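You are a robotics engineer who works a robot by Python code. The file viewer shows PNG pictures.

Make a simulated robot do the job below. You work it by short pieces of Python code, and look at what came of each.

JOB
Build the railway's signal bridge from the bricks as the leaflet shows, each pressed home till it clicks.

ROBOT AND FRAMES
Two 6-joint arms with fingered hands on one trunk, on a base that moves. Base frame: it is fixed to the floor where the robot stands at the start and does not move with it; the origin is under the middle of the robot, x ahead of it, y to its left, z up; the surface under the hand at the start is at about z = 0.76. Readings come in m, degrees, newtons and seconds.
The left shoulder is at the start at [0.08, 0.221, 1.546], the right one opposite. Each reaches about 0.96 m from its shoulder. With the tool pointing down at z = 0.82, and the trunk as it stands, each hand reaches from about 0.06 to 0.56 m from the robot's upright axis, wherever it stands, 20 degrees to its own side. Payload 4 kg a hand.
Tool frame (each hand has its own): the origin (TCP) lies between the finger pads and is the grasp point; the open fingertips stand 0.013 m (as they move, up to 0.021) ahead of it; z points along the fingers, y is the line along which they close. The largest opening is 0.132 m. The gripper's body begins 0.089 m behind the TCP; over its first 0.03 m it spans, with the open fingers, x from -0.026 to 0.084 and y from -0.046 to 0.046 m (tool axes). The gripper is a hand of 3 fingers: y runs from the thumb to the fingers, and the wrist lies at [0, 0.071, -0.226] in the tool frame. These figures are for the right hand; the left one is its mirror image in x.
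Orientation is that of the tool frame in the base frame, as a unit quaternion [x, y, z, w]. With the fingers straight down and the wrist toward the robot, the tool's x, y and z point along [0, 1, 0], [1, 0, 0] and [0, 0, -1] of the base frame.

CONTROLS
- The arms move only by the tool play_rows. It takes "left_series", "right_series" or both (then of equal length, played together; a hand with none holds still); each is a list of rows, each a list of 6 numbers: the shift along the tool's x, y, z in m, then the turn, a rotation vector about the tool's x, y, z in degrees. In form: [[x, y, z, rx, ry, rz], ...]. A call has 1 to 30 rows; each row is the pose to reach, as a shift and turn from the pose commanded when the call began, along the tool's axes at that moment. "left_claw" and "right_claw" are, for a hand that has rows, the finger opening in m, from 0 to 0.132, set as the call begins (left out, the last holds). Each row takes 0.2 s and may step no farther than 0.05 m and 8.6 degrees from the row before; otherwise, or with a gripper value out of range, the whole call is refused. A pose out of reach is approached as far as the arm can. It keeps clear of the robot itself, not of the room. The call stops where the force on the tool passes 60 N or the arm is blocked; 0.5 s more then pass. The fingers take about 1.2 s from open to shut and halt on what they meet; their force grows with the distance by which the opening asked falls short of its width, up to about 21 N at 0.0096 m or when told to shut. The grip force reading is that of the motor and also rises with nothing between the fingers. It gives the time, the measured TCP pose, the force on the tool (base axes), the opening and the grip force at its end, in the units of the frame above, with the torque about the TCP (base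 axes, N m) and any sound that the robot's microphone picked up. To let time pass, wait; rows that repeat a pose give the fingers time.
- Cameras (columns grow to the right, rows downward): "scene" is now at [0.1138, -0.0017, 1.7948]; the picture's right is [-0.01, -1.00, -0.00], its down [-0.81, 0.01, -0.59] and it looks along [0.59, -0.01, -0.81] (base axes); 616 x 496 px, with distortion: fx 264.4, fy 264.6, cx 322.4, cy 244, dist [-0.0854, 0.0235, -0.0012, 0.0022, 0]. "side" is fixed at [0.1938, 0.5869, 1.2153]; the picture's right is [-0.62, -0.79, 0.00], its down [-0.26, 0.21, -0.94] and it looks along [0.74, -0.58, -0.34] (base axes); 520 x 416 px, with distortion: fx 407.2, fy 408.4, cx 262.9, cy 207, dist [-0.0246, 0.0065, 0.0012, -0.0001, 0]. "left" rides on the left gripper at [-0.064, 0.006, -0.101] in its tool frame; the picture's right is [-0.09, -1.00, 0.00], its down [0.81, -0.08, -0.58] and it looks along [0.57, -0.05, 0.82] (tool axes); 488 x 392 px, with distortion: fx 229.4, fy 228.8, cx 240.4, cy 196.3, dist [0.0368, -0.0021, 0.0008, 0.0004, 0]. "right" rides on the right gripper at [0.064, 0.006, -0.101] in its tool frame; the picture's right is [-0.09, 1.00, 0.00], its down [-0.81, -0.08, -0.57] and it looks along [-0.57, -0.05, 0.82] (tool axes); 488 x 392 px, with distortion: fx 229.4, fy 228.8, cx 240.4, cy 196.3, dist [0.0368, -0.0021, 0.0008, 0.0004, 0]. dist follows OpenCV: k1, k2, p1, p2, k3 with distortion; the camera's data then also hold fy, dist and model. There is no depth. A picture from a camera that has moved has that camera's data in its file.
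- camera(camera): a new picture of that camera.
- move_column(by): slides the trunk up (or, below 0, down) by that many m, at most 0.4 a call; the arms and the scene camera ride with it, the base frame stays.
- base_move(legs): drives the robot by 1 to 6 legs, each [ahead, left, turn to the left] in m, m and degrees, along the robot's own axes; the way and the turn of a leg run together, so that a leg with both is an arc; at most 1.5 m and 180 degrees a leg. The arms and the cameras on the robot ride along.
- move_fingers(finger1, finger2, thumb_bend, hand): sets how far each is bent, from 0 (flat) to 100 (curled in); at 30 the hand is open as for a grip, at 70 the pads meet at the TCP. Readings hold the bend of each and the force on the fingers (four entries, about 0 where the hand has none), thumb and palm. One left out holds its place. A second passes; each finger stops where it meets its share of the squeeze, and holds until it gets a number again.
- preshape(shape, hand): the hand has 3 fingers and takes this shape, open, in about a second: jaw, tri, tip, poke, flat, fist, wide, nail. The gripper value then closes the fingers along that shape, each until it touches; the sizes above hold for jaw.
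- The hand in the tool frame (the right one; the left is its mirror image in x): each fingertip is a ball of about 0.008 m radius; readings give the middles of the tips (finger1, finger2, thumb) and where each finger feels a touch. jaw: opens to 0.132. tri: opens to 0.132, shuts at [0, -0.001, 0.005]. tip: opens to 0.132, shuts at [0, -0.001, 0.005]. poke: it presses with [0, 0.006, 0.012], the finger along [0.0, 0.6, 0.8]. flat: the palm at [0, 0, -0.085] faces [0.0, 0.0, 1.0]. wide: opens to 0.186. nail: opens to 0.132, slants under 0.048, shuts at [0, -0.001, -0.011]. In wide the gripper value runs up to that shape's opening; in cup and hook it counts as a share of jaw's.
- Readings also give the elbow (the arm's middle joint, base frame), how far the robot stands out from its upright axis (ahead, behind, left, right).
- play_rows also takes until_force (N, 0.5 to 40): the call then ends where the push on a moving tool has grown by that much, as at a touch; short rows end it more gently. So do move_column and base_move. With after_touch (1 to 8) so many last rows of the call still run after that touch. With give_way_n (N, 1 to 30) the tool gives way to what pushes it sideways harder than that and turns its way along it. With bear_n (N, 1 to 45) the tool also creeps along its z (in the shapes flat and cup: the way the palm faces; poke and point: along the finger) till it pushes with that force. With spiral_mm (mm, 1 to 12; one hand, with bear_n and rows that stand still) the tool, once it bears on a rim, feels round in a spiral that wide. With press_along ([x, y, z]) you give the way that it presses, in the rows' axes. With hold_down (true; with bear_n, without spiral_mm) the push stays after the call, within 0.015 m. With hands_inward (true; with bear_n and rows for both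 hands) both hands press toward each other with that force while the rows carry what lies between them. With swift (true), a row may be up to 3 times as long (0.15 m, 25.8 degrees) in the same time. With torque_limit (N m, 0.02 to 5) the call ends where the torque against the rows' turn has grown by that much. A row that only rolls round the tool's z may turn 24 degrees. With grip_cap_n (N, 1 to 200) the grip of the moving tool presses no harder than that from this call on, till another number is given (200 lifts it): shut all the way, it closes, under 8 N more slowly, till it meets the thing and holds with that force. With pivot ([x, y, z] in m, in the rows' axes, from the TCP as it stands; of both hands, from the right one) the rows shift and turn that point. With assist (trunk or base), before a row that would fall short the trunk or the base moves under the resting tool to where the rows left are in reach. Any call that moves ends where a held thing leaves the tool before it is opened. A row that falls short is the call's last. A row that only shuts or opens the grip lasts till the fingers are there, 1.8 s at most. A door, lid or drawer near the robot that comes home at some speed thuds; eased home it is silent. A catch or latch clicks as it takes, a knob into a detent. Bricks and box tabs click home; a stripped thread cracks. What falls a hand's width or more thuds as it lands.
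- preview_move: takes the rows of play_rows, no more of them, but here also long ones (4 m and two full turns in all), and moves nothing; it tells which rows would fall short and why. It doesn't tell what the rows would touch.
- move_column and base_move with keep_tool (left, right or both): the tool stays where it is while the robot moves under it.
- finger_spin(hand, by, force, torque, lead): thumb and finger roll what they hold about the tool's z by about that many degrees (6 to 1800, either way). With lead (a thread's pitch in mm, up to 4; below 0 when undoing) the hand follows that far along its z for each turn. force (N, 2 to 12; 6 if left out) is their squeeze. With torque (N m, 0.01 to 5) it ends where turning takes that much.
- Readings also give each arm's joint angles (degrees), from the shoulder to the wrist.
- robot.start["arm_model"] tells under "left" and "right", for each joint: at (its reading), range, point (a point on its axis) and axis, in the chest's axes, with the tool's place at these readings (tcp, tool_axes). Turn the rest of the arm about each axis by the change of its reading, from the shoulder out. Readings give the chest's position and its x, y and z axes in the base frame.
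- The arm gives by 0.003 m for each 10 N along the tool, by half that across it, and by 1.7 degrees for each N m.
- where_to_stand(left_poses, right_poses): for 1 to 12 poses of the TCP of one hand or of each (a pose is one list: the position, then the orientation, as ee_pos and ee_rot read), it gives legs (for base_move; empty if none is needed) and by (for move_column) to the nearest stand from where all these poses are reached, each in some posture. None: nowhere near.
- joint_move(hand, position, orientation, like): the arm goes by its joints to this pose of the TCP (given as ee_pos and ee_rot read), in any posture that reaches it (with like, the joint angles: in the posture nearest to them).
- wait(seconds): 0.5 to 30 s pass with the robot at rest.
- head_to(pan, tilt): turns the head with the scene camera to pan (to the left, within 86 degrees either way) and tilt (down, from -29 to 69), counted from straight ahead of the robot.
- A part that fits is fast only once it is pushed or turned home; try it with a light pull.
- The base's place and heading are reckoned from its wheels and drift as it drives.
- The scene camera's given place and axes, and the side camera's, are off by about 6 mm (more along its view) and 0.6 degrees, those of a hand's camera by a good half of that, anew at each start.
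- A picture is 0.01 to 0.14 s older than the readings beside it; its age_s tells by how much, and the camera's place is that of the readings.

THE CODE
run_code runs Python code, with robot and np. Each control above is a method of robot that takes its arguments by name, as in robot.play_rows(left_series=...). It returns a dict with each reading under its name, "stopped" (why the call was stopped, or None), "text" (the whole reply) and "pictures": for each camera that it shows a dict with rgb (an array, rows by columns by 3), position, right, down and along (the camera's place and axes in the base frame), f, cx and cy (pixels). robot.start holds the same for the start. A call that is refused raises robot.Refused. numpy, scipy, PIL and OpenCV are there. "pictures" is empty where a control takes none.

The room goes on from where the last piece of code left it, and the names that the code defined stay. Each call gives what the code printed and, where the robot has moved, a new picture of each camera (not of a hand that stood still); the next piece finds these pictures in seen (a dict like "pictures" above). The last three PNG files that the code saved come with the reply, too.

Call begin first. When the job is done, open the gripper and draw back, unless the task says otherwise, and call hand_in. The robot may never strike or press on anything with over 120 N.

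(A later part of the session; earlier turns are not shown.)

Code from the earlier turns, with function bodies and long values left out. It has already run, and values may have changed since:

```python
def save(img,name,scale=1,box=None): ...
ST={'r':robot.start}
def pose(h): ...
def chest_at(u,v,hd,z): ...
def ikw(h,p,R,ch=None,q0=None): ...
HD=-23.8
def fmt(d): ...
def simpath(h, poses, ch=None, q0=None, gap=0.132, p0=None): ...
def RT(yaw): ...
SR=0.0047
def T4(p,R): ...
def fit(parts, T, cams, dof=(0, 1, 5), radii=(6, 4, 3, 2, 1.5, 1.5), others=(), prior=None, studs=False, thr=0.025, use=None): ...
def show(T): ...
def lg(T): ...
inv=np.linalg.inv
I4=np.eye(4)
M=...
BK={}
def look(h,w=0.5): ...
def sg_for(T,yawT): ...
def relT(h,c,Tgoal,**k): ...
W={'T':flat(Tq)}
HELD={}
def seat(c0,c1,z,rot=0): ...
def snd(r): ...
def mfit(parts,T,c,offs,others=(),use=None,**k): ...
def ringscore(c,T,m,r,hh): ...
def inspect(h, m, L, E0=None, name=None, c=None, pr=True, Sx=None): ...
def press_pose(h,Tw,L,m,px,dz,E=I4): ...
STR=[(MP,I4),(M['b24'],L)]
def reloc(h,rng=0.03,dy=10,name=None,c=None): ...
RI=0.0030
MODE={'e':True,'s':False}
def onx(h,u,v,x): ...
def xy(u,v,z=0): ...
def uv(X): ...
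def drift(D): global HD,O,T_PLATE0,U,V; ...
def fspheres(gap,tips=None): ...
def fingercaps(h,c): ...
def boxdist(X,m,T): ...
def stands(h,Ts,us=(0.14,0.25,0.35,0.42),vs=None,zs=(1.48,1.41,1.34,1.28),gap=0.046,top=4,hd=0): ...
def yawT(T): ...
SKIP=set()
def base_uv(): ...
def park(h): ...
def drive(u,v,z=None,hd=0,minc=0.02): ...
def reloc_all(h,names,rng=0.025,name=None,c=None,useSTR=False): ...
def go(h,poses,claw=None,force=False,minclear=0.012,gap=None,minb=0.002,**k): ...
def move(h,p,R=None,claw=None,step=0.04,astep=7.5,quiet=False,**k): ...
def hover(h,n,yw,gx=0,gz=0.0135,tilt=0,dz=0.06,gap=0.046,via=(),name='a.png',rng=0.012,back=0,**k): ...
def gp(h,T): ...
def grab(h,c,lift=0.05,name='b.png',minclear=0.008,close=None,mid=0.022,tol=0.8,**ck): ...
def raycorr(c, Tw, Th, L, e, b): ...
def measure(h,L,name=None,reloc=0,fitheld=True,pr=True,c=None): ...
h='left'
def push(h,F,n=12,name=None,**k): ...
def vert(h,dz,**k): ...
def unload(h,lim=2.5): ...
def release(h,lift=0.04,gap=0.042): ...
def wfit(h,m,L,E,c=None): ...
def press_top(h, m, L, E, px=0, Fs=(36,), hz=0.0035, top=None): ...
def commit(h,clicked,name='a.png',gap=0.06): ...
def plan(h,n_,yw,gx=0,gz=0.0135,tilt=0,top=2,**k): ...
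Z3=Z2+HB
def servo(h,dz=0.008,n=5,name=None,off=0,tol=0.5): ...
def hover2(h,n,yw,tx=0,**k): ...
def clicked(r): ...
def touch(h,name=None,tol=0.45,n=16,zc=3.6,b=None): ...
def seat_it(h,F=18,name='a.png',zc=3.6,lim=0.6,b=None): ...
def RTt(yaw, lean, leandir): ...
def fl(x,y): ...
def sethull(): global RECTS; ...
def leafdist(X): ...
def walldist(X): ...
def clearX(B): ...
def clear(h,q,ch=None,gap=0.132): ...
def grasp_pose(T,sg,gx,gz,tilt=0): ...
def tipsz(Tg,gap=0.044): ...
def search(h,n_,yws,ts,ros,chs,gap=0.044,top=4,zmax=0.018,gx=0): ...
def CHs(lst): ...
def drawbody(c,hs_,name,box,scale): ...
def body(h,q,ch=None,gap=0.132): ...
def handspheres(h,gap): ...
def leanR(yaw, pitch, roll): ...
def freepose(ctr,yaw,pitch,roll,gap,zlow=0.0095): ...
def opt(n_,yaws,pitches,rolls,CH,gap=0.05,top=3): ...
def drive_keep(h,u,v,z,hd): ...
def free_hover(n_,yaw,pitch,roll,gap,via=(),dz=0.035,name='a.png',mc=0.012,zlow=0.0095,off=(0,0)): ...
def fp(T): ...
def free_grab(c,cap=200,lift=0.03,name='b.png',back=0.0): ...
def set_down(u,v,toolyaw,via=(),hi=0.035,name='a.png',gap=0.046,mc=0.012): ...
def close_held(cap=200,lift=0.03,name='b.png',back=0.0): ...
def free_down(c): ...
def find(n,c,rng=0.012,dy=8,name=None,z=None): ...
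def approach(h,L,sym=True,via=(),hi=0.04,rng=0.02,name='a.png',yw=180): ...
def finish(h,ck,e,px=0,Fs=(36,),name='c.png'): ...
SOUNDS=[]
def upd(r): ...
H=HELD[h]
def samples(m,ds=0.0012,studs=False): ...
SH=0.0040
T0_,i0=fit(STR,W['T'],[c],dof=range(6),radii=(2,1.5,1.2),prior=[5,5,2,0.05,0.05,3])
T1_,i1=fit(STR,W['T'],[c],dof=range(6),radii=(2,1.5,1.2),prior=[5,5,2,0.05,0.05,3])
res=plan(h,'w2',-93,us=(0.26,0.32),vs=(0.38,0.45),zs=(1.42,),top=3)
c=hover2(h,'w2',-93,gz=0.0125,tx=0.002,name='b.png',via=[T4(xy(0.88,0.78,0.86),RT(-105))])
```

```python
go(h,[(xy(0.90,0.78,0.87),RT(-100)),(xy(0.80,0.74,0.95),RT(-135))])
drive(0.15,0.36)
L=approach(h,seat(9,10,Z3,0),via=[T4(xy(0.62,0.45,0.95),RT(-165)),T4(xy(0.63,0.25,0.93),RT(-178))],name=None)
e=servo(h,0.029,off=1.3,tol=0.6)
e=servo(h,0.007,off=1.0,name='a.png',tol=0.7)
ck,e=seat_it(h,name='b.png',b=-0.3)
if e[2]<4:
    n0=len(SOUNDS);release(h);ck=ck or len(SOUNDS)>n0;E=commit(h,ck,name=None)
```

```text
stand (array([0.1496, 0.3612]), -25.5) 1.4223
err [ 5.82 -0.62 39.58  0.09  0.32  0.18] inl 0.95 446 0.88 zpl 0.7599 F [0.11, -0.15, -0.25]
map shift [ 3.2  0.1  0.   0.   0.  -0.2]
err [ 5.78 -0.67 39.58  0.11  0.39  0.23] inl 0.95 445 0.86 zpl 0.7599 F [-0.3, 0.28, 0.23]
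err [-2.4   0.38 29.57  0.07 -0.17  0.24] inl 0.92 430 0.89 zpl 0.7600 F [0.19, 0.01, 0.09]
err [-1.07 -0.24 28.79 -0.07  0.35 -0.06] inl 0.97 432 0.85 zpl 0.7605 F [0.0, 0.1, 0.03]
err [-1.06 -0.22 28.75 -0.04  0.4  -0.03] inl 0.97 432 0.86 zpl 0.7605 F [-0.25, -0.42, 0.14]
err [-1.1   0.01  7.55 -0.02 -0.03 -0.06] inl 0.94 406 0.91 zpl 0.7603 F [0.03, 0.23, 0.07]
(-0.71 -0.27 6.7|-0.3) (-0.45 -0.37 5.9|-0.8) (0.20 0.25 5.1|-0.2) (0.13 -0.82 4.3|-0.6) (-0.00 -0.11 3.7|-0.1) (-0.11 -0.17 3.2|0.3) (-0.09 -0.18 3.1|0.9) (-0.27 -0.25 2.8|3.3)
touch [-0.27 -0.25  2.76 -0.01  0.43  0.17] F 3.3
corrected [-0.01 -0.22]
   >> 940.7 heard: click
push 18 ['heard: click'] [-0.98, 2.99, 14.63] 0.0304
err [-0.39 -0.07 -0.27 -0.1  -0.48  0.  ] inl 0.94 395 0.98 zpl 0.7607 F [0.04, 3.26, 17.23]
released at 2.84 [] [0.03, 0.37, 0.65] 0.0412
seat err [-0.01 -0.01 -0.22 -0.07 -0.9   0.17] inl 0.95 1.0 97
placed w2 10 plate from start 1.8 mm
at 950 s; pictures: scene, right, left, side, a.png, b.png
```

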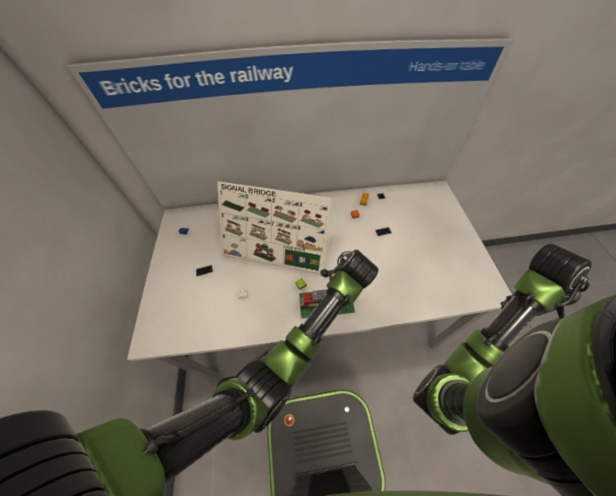

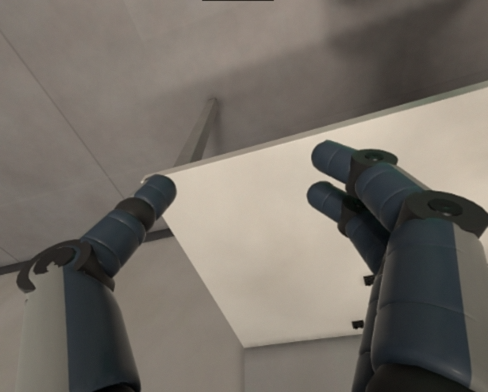

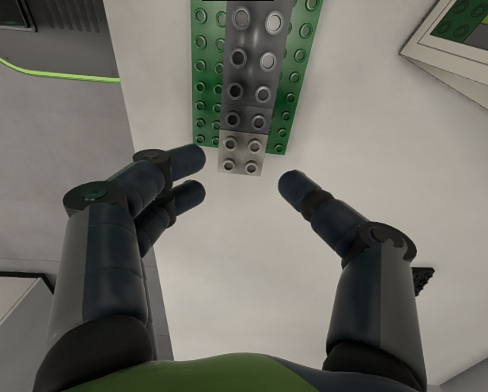

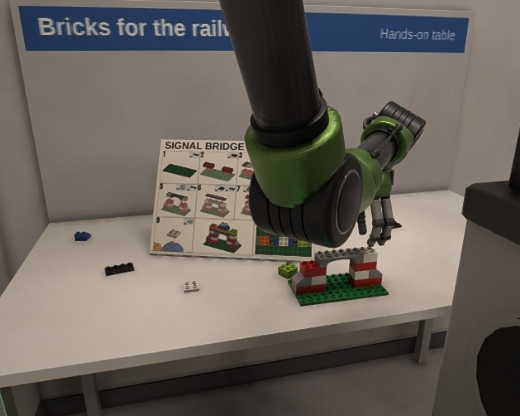

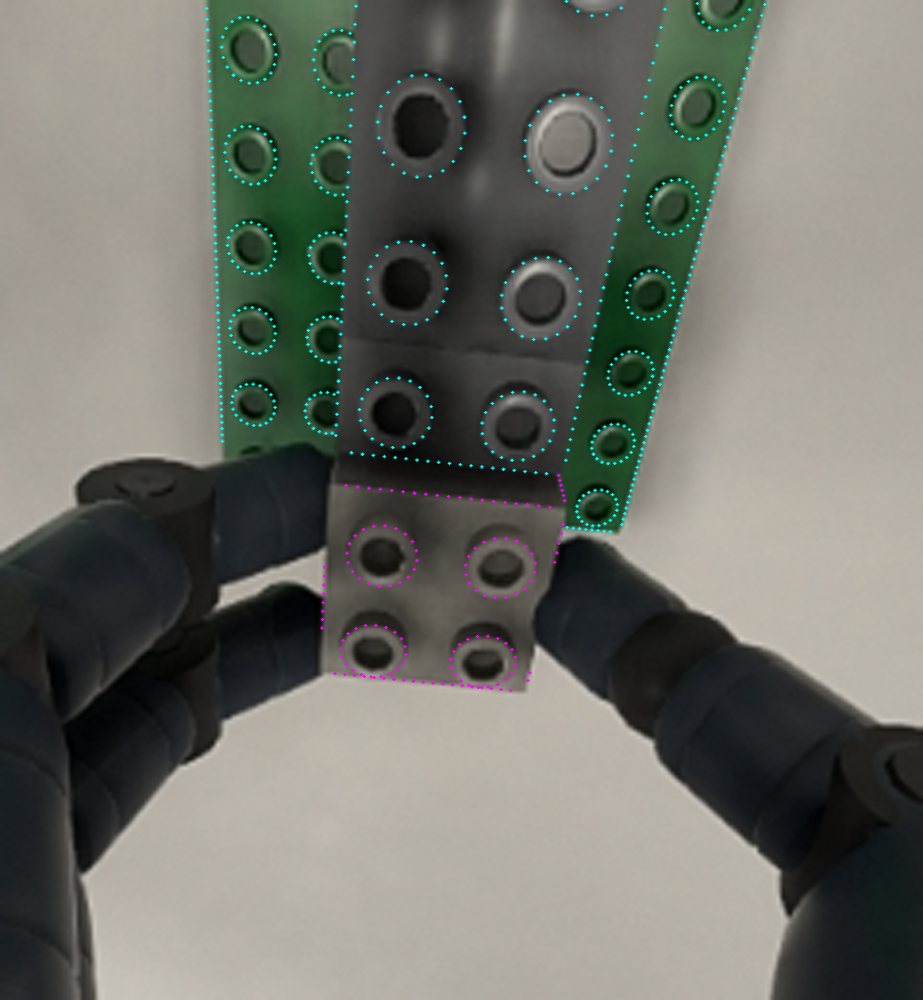

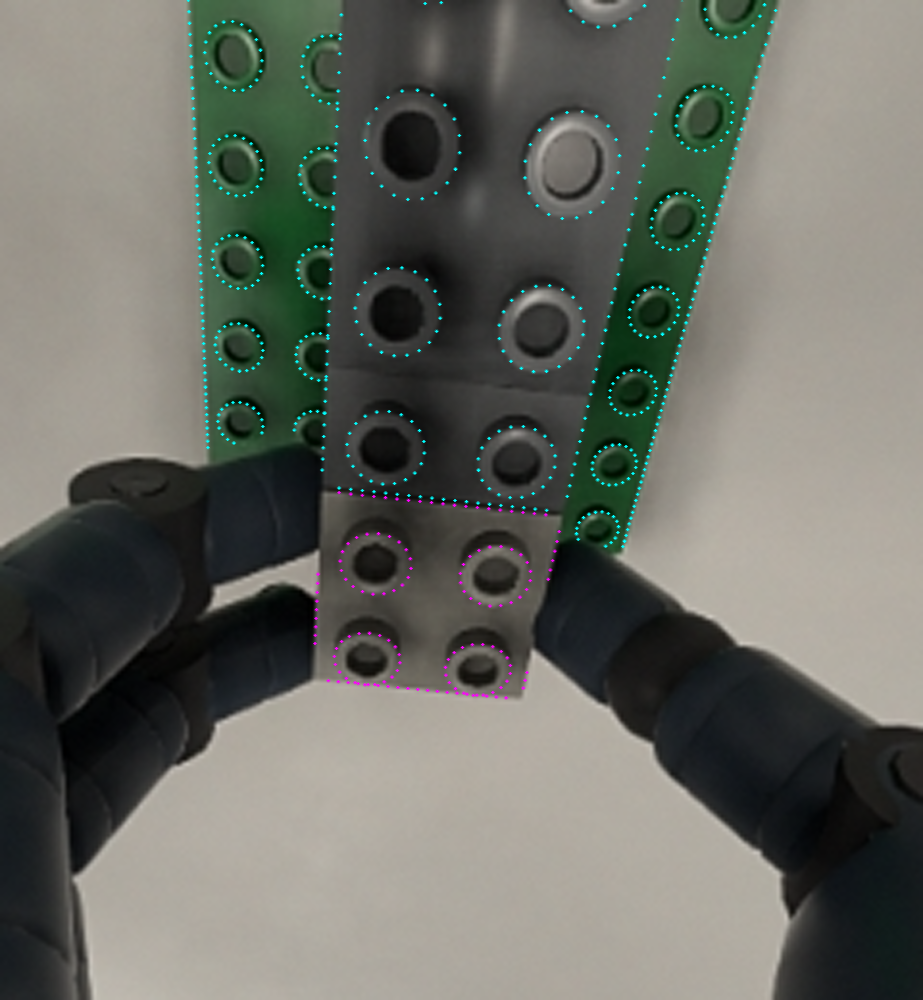

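```python
def opt(n_,yaws,pitches,rolls,CH,gap=0.05,top=3,zmax=0.0175):
    out=[];SKIP.add(n_);SKIP.add('STR');ctr=BK[n_]['T'][:3,3]
    for k,ch in CH.items():
      q0=np.array([45,30,0,30,-45,-62,-65.])
      for yw in yaws:
        for p_ in pitches:
            for r_ in rolls:
                Tg=freepose(ctr,yw,p_,r_,gap)
                if tipsz(Tg,0.032).max()>zmax:continue
                q,e,mg=ikw(h,Tg[:3,3],Tg[:3,:3],ch,q0)
                if e>1e-3 or mg<9:continue
                cl=clear(h,q,ch,gap);out.append((min(cl['leaf']-0.002,cl['back'],cl['bricks']+0.015),yw,p_,r_,k,mg,cl,q))
    SKIP.clear();out.sort(key=lambda a:-a[0]);print(n_)
    for a in out[:top]:print('  %.3f yw=%d pitch=%d roll=%d %s mg=%.0f'%a[:6],fmt(a[6]),a[7].round(0))
    return out
print(show(BK['w4']['T']),show(BK['blue2']['T']))
CH=CHs([(0.445,v,z,-45) for v in(0.22,0.3,0.38,0.5,0.6) for z in(1.49,1.52,1.55)])
o1=opt('w4',(-75,-85,-95,-100),(0,3,6,9,12),(-8,-4,0,4,8),CH,0.054,top=6)
o2=opt('blue2',(-80,-88),(0,3,6),(-4,0,4),CH,0.046,top=4)
```

```text
uvz=[1.1603 0.6014 0.7605] tilt=[0. 0.] yawT=109.12 uvz=[1.1413 0.5108 0.7605] tilt=[0. 0.] yawT=-80.44
w4
  0.016 yw=-95 pitch=3 roll=-4 (0.445, 0.22, 1.49, -45) mg=10 leaf=0.021 back=0.016 wall=0.424 table=0.002 bricks=0.018 [ 67.  35.   0.  24. -54. -48. -82.]
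  0.015 yw=-100 pitch=3 roll=0 (0.445, 0.22, 1.49, -45) mg=10 leaf=0.017 back=0.015 wall=0.421 table=0.002 bricks=0.018 [ 69.  35.   0.  24. -48. -43. -92.]
  0.015 yw=-100 pitch=3 roll=-4 (0.445, 0.3, 1.52, -45) mg=11 leaf=0.017 back=0.017 wall=0.425 table=0.002 bricks=0.016 [ 59.  31.   0.  25. -56. -49. -77.]
  0.014 yw=-85 pitch=9 roll=-4 (0.445, 0.3, 1.52, -45) mg=12 leaf=0.016 back=0.020 wall=0.425 table=0.002 bricks=0.015 [ 58.  31.   0.  26. -55. -55. -62.]
  0.013 yw=-85 pitch=6 roll=-4 (0.445, 0.38, 1.52, -45) mg=13 leaf=0.017 back=0.013 wall=0.425 table=0.002 bricks=0.015 [ 49.  30.   0.  27. -51. -64. -60.]
  0.013 yw=-75 pitch=12 roll=-4 (0.445, 0.22, 1.49, -45) mg=14 leaf=0.015 back=0.013 wall=0.429 table=0.002 bricks=0.014 [ 66.  33.   0.  28. -53. -57. -62.]
blue2
  0.028 yw=-88 pitch=3 roll=0 (0.445, 0.22, 1.52, -45) mg=15 leaf=0.030 back=0.028 wall=0.513 table=0.002 bricks=0.027 [ 59.  29.   0.  29. -48. -57. -74.]
  0.027 yw=-88 pitch=3 roll=4 (0.445, 0.22, 1.52, -45) mg=16 leaf=0.029 back=0.031 wall=0.510 table=0.001 bricks=0.023 [ 61.  29.   0.  30. -43. -55. -79.]
  0.026 yw=-80 pitch=6 roll=0 (0.445, 0.22, 1.52, -45) mg=16 leaf=0.028 back=0.030 wall=0.515 table=0.002 bricks=0.031 [ 59.  28.   0.  30. -47. -60. -67.]
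  0.025 yw=-88 pitch=3 roll=-4 (0.445, 0.22, 1.52, -45) mg=14 leaf=0.031 back=0.025 wall=0.517 table=0.002 bricks=0.031 [ 57.  29.   0.  28. -53. -59. -70.]
at 950 s; pictures: none, as the robot has not moved
```

```python
def corridor(k,vs,yw=-95,gap=0.054):
    ch=chest_at(k[0],k[1],HD+k[3],k[2]);SKIP.add('STR');print(k);out=[]
    for v in vs:
        best=None
        for u in(1.10,1.12,1.135,1.15):
            for z in(0.81,0.83,0.86):
                for p_ in(0,4):
                    q,e,mg=ikw(h,xy(u,v,z),leanR(yw,p_,-3),ch,[50,30,0,35,-50,-55,-75])
                    if e>1e-3 or mg<8:continue
                    cl=clear(h,q,ch,gap);s=min(cl['leaf'],cl['back'],cl['bricks']+0.01)
                    if best is None or s>best[0]:best=(s,u,z,p_,mg)
        print('   v=%.2f'%v,None if best is None else np.round(best,3));out.append(best)
    SKIP.clear();return out
for k in[(0.44,0.28,1.515,-45),(0.44,0.36,1.52,-45)]:corridor(k,(0.80,0.74,0.68,0.64,0.60,0.55,0.51))
```

```text
(0.44, 0.28, 1.515, -45)
   v=0.80 [ 0.063  1.1    0.86   0.    23.108]
   v=0.74 [ 0.037  1.135  0.86   0.    25.479]
   v=0.68 [ 0.035  1.135  0.86   0.    37.276]
   v=0.64 [ 0.027  1.135  0.83   0.    33.262]
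   v=0.60 [ 0.028  1.135  0.83   0.    37.84 ]
   v=0.55 [ 0.032  1.135  0.86   0.    41.811]
   v=0.51 [ 0.039  1.135  0.86   4.    40.696]
(0.44, 0.36, 1.52, -45)
   v=0.80 [ 0.062  1.12   0.86   4.    31.67 ]
   v=0.74 [ 0.037  1.135  0.86   0.    38.709]
   v=0.68 [ 0.035  1.135  0.86   0.    45.111]
   v=0.64 [ 0.024  1.15   0.86   4.    46.532]
   v=0.60 [ 0.027  1.15   0.86   4.    42.939]
   v=0.55 [ 0.032  1.135  0.86   0.    35.55 ]
   v=0.51 [ 0.04   1.135  0.86   4.    34.508]
at 950 s; pictures: none, as the robot has not moved
```

```python
import inspect as _insp, types
fs=[k for k,v in globals().items() if isinstance(v,types.FunctionType) and not k.startswith('_')]
print(fs)
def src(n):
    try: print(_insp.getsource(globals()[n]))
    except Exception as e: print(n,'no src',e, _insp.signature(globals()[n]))
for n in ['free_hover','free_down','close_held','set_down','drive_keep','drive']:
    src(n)
print({k:(np.round(v,3) if not isinstance(v,dict) else list(v.keys())) for k,v in BK.items()})
```

```text
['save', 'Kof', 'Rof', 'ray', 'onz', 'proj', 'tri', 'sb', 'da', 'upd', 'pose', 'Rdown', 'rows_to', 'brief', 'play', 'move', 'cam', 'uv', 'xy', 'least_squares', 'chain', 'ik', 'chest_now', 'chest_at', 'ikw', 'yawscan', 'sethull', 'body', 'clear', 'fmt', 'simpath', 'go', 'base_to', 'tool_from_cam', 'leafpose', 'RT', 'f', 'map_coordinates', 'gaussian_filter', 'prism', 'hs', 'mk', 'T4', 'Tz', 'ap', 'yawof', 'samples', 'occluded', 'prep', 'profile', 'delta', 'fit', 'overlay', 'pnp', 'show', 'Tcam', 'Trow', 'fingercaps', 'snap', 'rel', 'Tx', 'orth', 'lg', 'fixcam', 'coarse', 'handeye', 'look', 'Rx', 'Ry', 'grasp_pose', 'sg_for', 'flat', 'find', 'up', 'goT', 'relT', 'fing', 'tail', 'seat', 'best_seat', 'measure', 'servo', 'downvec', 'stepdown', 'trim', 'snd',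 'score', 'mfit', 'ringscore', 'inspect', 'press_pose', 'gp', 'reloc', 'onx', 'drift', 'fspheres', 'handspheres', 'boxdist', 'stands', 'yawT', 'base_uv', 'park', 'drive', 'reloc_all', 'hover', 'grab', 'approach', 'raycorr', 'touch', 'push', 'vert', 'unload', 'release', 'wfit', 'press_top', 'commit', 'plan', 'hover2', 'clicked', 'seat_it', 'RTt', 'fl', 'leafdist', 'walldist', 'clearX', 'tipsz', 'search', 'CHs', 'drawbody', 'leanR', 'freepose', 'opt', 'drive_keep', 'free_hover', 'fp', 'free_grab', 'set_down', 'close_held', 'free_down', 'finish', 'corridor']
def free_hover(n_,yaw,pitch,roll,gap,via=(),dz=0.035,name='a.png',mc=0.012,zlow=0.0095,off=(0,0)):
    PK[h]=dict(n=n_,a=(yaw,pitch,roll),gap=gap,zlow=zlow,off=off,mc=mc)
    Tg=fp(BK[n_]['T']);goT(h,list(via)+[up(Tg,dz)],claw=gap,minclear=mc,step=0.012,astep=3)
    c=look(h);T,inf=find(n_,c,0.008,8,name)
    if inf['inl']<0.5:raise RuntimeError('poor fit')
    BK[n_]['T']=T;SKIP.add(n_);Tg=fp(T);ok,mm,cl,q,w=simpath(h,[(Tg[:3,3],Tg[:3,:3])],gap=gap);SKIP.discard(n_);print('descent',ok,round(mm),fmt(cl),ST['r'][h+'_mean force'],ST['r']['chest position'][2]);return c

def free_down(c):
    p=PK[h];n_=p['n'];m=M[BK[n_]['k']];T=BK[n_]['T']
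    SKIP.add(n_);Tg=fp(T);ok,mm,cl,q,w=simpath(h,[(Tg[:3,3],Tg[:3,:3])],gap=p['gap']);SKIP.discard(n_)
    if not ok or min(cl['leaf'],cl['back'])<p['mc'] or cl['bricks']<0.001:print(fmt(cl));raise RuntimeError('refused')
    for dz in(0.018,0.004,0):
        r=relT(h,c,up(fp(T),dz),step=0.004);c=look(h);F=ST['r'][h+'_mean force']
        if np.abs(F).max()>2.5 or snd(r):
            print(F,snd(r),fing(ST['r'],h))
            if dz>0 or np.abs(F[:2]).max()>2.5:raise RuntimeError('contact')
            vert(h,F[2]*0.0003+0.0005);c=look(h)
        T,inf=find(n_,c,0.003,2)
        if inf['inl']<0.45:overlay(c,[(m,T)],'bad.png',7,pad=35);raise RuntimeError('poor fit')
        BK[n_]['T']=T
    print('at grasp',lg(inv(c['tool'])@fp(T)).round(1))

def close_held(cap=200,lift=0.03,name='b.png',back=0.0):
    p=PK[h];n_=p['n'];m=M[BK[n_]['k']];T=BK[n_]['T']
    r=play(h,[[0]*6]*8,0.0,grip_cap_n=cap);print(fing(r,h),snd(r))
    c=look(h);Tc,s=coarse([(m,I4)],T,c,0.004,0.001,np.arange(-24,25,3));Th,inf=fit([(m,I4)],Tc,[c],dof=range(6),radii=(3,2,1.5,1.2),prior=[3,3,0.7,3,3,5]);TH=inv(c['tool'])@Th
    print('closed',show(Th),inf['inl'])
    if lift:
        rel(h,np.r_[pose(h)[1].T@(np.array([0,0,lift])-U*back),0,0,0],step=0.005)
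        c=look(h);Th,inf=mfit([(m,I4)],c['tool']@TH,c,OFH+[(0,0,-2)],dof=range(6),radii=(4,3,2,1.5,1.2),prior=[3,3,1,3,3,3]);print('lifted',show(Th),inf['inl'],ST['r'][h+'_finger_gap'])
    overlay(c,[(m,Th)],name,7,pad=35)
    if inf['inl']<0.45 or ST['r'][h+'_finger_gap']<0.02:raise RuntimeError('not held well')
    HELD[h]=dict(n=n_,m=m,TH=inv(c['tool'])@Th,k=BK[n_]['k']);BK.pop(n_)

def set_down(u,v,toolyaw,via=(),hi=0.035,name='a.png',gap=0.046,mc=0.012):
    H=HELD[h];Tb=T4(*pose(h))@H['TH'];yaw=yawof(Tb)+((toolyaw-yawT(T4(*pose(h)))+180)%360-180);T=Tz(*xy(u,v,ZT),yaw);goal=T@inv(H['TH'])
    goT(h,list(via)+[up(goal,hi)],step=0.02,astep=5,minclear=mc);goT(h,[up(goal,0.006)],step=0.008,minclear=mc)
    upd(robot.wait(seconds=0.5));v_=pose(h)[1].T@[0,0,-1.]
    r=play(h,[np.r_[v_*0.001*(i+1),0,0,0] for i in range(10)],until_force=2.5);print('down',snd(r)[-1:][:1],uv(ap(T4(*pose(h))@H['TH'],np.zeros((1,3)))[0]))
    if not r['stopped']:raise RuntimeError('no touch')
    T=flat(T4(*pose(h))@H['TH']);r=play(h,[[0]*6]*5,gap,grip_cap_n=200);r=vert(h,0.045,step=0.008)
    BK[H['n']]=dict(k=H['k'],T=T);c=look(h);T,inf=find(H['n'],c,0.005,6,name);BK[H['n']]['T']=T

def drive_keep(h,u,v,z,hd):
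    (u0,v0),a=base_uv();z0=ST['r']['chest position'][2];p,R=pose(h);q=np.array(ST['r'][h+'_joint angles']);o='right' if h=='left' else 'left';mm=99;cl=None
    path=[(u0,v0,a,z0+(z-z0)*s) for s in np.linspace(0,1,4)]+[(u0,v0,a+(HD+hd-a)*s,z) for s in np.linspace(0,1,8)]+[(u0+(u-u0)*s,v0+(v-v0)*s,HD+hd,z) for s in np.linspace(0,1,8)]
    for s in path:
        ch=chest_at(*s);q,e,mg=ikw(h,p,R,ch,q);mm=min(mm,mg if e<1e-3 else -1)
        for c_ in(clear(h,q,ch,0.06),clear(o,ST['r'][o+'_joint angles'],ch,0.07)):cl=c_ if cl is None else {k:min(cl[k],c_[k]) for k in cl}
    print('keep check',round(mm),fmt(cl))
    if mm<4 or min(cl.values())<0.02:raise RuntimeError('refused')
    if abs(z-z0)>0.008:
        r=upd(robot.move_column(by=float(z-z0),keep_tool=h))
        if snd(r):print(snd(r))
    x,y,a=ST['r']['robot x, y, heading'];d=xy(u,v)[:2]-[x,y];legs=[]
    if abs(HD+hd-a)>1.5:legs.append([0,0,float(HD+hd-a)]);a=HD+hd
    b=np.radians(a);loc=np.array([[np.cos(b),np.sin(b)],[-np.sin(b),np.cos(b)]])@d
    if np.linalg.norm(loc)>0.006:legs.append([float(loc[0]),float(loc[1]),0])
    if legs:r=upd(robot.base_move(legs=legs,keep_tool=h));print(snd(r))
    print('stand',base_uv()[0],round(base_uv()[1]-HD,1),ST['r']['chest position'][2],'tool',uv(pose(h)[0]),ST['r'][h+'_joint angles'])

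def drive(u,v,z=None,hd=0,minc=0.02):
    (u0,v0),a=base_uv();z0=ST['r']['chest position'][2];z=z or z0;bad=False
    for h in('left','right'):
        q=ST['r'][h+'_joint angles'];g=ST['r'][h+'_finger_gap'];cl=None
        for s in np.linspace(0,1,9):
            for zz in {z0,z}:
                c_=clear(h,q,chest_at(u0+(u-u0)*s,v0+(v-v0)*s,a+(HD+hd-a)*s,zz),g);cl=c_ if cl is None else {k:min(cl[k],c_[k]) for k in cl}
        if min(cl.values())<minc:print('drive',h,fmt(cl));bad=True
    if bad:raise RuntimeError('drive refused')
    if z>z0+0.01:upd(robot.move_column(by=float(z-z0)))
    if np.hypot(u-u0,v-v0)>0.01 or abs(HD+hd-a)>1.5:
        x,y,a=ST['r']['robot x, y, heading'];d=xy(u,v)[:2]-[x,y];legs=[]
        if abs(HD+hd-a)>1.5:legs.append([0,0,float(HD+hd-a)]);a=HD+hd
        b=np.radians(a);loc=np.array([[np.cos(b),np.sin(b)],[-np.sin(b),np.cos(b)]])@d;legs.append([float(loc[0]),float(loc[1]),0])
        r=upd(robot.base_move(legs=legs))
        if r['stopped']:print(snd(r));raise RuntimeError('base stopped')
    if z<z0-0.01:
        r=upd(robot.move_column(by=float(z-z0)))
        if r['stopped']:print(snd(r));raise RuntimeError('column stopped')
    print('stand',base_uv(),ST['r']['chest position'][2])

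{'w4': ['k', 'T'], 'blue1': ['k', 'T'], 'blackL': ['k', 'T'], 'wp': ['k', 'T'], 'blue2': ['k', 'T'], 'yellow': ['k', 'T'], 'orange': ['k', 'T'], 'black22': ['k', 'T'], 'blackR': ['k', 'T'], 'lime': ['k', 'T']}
at 950 s; pictures: none, as the robot has not moved
```

```python
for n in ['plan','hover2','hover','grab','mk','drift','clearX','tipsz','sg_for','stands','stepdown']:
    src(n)
c=robot.camera(camera='scene');print(list(c.keys()))
save(c['pictures']['scene']['rgb'],'scene.png',2)
c=robot.camera(camera='side');save(c['pictures']['side']['rgb'],'side.png',2)
print(base_uv(),uv(pose('left')[0]),ST['r']['left_joint angles'])
```

```text
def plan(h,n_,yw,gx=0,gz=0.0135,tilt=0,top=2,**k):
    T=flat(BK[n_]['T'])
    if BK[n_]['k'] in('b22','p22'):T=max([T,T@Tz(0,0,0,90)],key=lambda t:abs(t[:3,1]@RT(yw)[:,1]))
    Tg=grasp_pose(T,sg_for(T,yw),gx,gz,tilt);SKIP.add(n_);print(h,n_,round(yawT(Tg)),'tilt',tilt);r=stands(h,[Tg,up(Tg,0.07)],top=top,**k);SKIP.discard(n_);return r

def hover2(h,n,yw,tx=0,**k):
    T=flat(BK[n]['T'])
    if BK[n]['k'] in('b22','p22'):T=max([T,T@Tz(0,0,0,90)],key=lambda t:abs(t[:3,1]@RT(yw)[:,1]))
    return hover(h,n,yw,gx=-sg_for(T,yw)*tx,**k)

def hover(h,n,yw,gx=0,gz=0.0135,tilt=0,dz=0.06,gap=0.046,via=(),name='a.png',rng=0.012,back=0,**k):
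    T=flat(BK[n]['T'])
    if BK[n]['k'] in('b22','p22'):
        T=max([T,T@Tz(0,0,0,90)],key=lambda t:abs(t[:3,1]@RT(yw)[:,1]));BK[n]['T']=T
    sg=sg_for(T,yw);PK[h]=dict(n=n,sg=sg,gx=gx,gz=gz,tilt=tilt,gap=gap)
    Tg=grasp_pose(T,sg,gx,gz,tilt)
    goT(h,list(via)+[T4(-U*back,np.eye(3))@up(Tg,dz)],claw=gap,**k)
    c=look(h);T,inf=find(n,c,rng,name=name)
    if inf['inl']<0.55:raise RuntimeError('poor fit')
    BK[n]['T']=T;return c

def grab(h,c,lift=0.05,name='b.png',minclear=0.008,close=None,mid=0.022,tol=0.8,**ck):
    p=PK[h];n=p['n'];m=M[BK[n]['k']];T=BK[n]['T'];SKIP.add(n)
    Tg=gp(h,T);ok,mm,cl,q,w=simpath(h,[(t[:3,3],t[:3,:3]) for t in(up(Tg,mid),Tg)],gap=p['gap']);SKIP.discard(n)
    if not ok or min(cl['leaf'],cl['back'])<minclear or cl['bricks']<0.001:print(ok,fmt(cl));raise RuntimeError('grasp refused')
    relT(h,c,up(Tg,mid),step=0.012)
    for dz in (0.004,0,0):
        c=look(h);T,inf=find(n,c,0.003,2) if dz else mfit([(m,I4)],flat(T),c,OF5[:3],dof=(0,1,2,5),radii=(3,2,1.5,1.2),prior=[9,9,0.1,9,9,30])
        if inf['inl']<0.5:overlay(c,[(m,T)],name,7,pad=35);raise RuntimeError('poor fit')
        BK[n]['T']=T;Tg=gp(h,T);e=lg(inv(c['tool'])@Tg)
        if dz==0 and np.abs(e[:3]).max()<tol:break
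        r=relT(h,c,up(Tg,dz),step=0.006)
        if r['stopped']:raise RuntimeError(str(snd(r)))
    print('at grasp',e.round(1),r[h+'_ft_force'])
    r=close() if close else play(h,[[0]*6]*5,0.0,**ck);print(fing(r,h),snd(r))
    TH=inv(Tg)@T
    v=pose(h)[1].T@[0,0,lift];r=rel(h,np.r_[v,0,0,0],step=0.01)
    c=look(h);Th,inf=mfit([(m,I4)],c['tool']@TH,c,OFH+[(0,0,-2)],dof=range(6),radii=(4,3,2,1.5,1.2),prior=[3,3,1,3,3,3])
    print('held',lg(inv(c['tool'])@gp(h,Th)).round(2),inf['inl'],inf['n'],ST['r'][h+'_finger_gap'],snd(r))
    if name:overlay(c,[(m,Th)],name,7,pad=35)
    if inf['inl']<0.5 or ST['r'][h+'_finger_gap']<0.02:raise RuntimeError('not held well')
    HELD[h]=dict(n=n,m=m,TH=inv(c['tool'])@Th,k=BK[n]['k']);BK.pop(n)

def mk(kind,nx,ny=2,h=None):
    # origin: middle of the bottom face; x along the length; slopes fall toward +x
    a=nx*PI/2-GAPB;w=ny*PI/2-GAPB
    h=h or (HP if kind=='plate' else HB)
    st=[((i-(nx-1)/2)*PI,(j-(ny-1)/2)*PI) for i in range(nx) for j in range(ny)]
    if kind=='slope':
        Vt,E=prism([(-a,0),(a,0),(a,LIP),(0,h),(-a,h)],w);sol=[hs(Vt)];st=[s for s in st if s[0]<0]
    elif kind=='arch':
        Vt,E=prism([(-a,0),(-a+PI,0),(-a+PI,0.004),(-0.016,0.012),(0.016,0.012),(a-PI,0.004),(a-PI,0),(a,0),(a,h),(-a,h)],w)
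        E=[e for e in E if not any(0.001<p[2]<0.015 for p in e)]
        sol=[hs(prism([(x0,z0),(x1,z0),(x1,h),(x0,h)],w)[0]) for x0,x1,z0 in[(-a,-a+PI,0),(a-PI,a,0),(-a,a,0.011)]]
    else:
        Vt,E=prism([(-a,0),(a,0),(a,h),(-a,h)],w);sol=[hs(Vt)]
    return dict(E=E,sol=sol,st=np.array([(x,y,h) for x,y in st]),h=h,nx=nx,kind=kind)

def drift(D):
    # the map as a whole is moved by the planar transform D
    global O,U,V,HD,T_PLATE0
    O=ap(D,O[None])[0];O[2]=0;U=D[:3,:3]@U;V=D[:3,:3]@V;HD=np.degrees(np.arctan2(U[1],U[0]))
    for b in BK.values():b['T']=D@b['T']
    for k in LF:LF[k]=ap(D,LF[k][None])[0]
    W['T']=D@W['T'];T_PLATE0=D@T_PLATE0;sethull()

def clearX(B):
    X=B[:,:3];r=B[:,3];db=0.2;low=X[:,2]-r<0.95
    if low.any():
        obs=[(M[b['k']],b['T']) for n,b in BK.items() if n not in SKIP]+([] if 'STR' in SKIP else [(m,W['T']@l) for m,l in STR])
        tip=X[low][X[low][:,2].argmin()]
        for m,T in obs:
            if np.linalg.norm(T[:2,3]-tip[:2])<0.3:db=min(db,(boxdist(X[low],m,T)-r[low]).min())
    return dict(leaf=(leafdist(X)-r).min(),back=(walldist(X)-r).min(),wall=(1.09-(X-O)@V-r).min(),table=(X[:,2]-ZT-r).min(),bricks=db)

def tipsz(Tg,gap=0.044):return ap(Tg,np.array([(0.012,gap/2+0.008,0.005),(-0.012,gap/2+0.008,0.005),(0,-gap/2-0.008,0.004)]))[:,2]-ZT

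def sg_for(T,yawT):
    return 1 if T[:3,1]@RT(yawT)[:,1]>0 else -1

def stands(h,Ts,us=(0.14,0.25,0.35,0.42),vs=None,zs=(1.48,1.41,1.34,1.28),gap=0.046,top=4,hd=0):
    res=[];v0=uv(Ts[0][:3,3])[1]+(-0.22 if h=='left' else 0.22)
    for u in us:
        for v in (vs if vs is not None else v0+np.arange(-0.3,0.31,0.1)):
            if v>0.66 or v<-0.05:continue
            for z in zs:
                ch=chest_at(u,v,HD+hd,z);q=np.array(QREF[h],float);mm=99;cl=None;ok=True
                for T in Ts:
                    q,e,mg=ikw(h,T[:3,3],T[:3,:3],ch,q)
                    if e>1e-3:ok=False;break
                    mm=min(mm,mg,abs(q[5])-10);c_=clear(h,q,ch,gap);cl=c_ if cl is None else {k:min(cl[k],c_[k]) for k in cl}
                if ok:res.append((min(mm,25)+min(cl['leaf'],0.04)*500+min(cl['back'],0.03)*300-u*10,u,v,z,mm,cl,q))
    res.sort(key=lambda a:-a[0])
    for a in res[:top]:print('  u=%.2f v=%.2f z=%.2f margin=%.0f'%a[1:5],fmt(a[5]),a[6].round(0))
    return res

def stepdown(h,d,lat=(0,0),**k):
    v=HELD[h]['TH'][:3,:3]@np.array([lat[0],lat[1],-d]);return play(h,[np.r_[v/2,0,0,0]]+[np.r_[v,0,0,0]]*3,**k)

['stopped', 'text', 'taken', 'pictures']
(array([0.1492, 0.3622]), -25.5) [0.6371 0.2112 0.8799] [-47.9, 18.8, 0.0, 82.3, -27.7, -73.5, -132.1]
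at 950 s; pictures: scene.png, side.png
```

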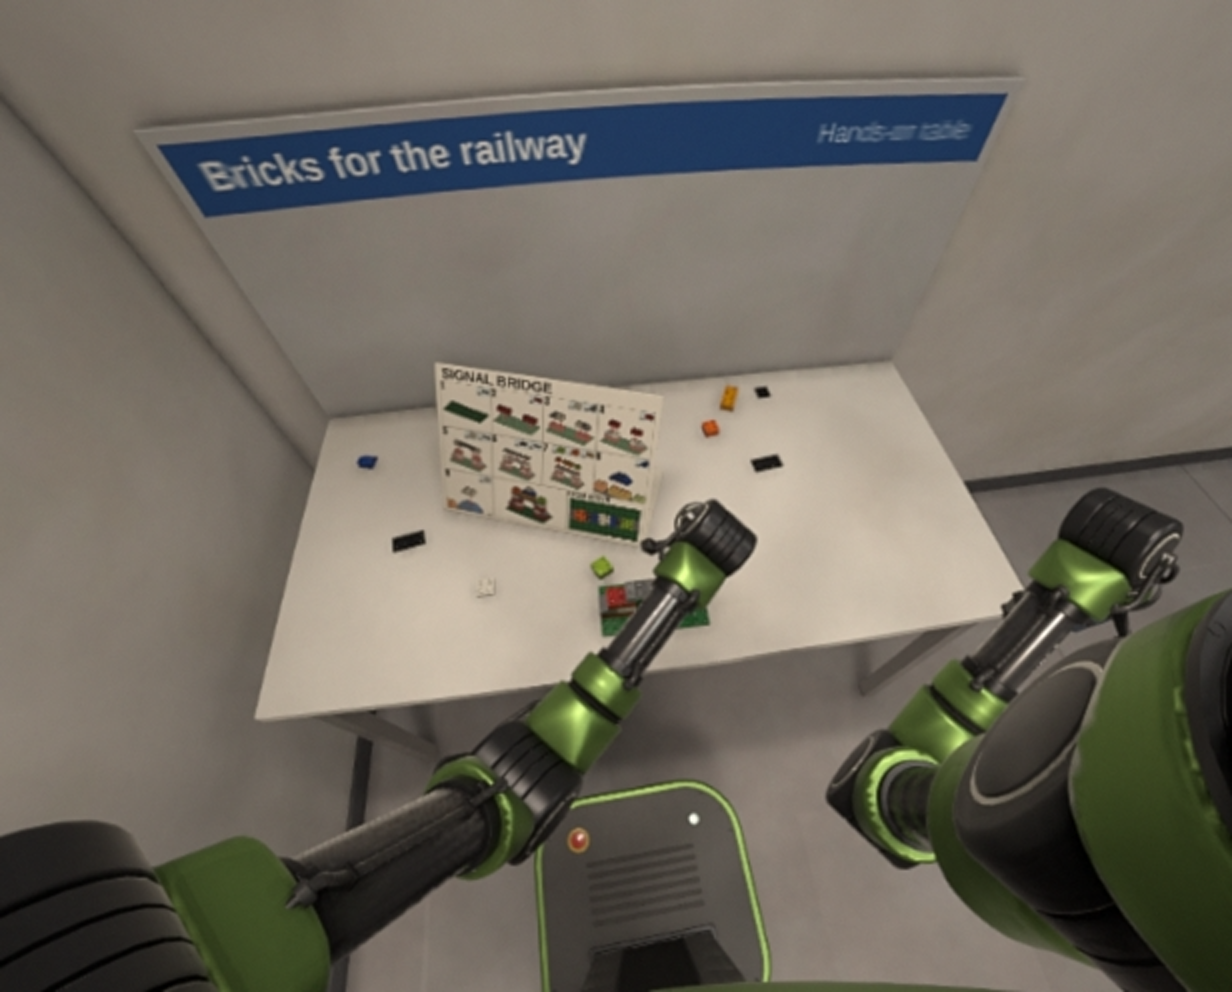

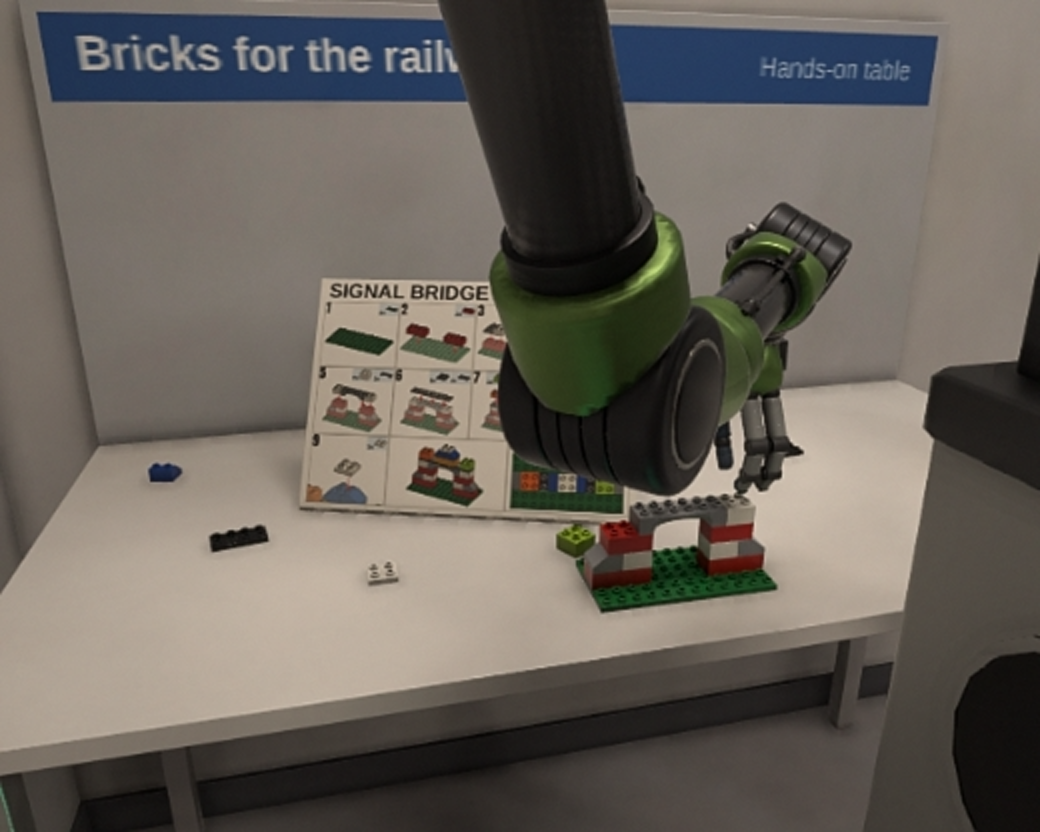

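```python
p,R=pose(h)
for path in ([(p+[0,0,0.06],R),(xy(0.66,0.55,0.94),RT(-150)),(xy(0.80,0.78,0.92),RT(-125))],
             [(p+[0,0,0.06],R),(xy(0.66,0.55,0.94),RT(-150)),(xy(0.80,0.78,0.92),RT(-125)),(xy(0.88,0.82,0.92),RT(-125))]):
    ok,mm,cl,q,w=simpath(h,path,gap=0.046);print(ok,round(mm),fmt(cl),q.round(0),w)
print(HD, uv(pose('right')[0]), ST['r']['right_joint angles'])
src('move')
```

```text
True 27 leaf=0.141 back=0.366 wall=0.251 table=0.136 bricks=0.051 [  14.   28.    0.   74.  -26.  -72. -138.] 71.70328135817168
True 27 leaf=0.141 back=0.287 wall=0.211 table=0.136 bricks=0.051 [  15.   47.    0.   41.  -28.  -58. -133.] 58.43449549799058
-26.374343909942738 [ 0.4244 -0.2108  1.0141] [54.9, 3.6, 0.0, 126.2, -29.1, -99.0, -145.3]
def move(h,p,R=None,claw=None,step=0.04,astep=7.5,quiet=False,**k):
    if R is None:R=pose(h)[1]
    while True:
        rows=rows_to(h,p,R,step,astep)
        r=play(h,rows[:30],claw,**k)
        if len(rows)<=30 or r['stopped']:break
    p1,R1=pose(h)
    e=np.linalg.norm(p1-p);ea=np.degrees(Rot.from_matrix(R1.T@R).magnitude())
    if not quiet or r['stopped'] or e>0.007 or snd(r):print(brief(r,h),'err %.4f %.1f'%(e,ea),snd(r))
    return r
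at 950 s; pictures: none, as the robot has not moved
```

```python
p,R=pose(h)
go(h,[(p+[0,0,0.06],R),(xy(0.66,0.55,0.94),RT(-150)),(xy(0.80,0.78,0.92),RT(-125))],claw=0.046)
drive_keep(h,0.28,0.30,1.46,0)
go(h,[(xy(0.90,0.82,0.92),RT(-125))])
drive_keep(h,0.36,0.28,1.515,0)
```

```text
keep check 22 leaf=0.187 back=0.366 wall=0.250 table=0.146 bricks=0.140
[]
stand [0.2831 0.2962] 0.9 1.4598 tool [0.7977 0.7782 0.9202] [25.8, 10.4, 0.0, 94.2, -19.3, -68.8, -150.2]
keep check 20 leaf=0.153 back=0.268 wall=0.211 table=0.149 bricks=0.142
[]
stand [0.353  0.2823] 1.0 1.5123 tool [0.8994 0.8201 0.9204] [30.6, 17.9, 0.0, 75.0, -18.2, -56.5, -151.1]
at 965 s; pictures: scene, right, left, side
```

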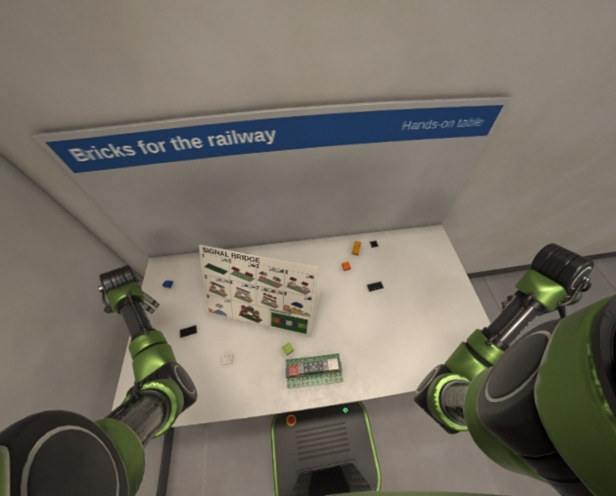

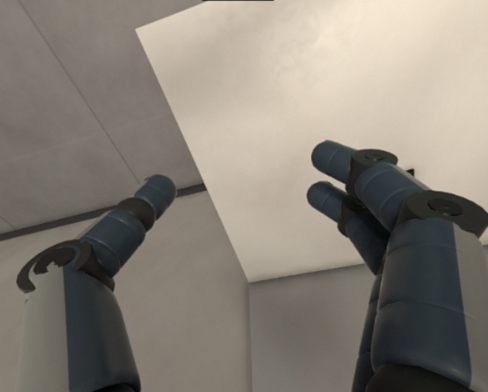

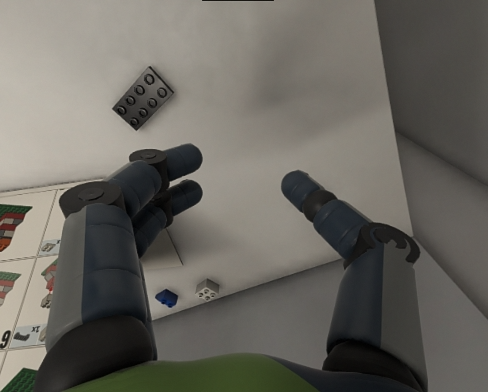

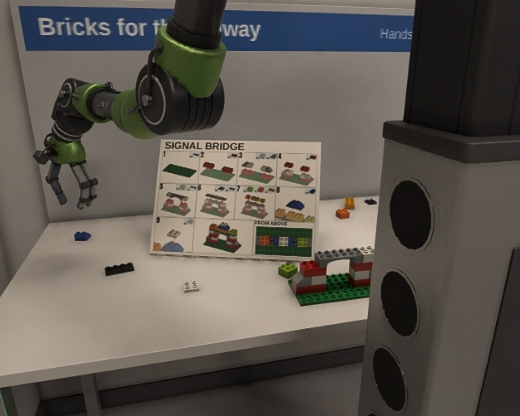

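```python
c=reloc_all(h,['blackL','w4','blue2'],name='a.png')
print(base_uv())
drive_keep(h,0.43,0.28,1.515,-45)
c=reloc_all(h,['blackL','w4','blue2'],name='b.png')
print(base_uv(),HD)
```

```text
map shift [-1.   2.   0.   0.   0.  -0.2] 0.77 438
(array([0.3558, 0.2787]), -25.4)
keep check -1 leaf=0.133 back=0.260 wall=0.211 table=0.147 bricks=0.141
Traceback (most recent call last):
  File "code103", line 3, in <module>
    drive_keep(h,0.43,0.28,1.515,-45)
    ~~~~~~~~~~^^^^^^^^^^^^^^^^^^^^^^^
  File "code69", line 9, in drive_keep
    if mm<4 or min(cl.values())<0.02:raise RuntimeError('refused')
                                     ^^^^^^^^^^^^^^^^^^^^^^^^^^^^^
RuntimeError: refused
at 965 s; pictures: scene, side, a.png
```

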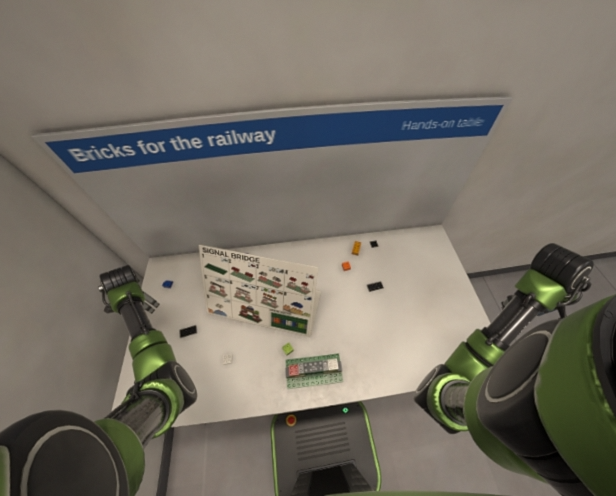

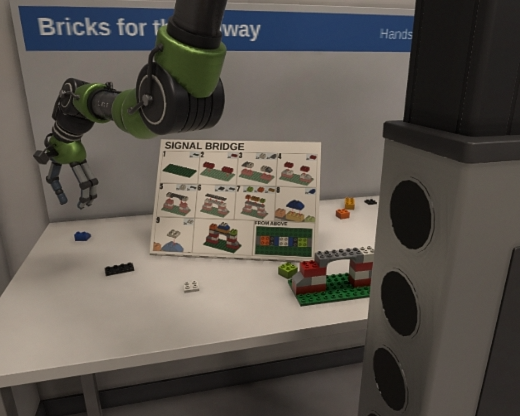

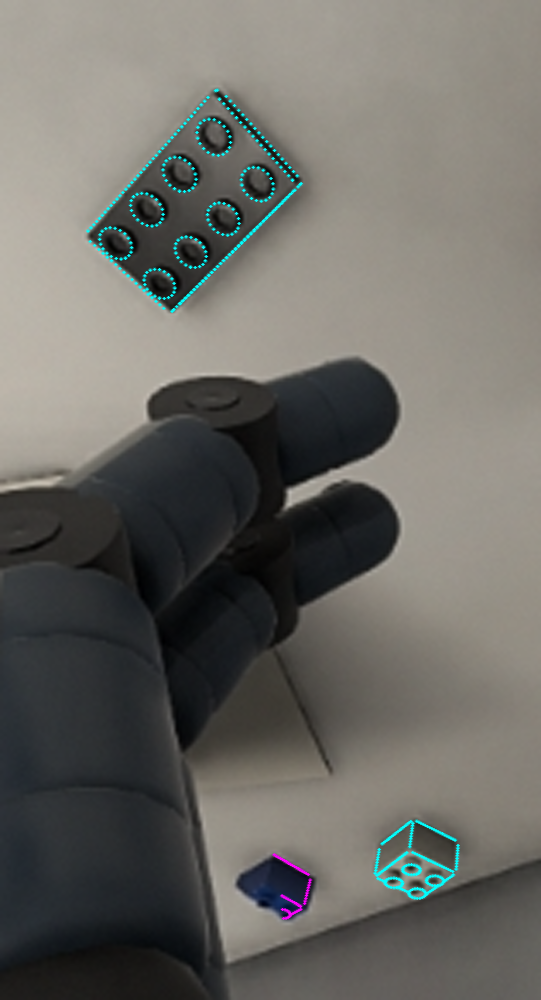

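```python
def keepsim(p,R,st0,st1,q=None):
    u0,v0,z0,a0=st0;u,v,z,hd=st1;q=np.array(ST['r'][h+'_joint angles'] if q is None else q,float);mm=99;cl=None
    path=[(u0,v0,HD+a0,z0+(z-z0)*s) for s in np.linspace(0,1,4)]+[(u0,v0,HD+a0+(hd-a0)*s,z) for s in np.linspace(0,1,8)]+[(u0+(u-u0)*s,v0+(v-v0)*s,HD+hd,z) for s in np.linspace(0,1,8)]
    for s in path:
        ch=chest_at(*s);q,e,mg=ikw(h,p,R,ch,q);mm=min(mm,mg if e<1e-3 else -1)
        c_=clear(h,q,ch,0.06);cl=c_ if cl is None else {k:min(cl[k],c_[k]) for k in cl}
    return mm,cl,q
(u0,v0),a=base_uv()
for P_ in[(0.90,0.82),(0.90,0.76),(0.95,0.78),(1.0,0.8)]:
    for yw in(-125,-110,-100):
        mm,cl,q=keepsim(xy(*P_,0.92),RT(yw),(u0,v0,1.512,a-HD),(0.43,0.28,1.515,-45));print(P_,yw,round(mm),fmt(cl),q.round(0))
print([ (j.get('range')) for j in robot.start['arm_model']['left']['joints']] if 'joints' in robot.start['arm_model']['left'] else robot.start['arm_model']['left'].keys())
```

```text
(0.9, 0.82) -125 -1 leaf=0.133 back=0.260 wall=0.211 table=0.147 bricks=0.140 [ 105.    9.    0.   87.    3.  -56. -172.]
(0.9, 0.82) -110 4 leaf=0.145 back=0.272 wall=0.204 table=0.147 bricks=0.140 [ 103.    9.    0.   87.   -9.  -56. -166.]
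(0.9, 0.82) -100 5 leaf=0.142 back=0.264 wall=0.202 table=0.147 bricks=0.141 [ 102.   10.    0.   86.  -18.  -59. -152.]
(0.9, 0.76) -125 -1 leaf=0.091 back=0.261 wall=0.271 table=0.147 bricks=0.137 [ 101.    1.    0.   96.    0.  -57. -172.]
(0.9, 0.76) -110 9 leaf=0.099 back=0.270 wall=0.264 table=0.147 bricks=0.138 [  98.    1.    0.   96.  -13.  -59. -161.]
(0.9, 0.76) -100 10 leaf=0.095 back=0.264 wall=0.262 table=0.147 bricks=0.138 [  97.    2.    0.   95.  -20.  -62. -148.]
(0.95, 0.78) -125 -1 leaf=0.093 back=0.213 wall=0.251 table=0.147 bricks=0.140 [  97.    8.    0.   88.   -3.  -56. -172.]
(0.95, 0.78) -110 12 leaf=0.092 back=0.221 wall=0.244 table=0.147 bricks=0.145 [  95.    9.    0.   87.  -15.  -58. -156.]
(0.95, 0.78) -100 14 leaf=0.089 back=0.216 wall=0.242 table=0.147 bricks=0.148 [  93.    9.    0.   86.  -23.  -62. -144.]
(1.0, 0.8) -125 -1 leaf=0.107 back=0.165 wall=0.231 table=0.147 bricks=0.125 [  94.   16.    0.   78.   -5.  -53. -172.]
(1.0, 0.8) -110 15 leaf=0.104 back=0.171 wall=0.224 table=0.147 bricks=0.126 [  92.   16.    0.   77.  -18.  -57. -152.]
(1.0, 0.8) -100 17 leaf=0.104 back=0.167 wall=0.222 table=0.147 bricks=0.128 [  90.   17.    0.   75.  -25.  -60. -139.]
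dict_keys(['at', 'range', 'point', 'axis', 'slides', 'tcp', 'tool_axes'])
at 965 s; pictures: none, as the robot has not moved
```

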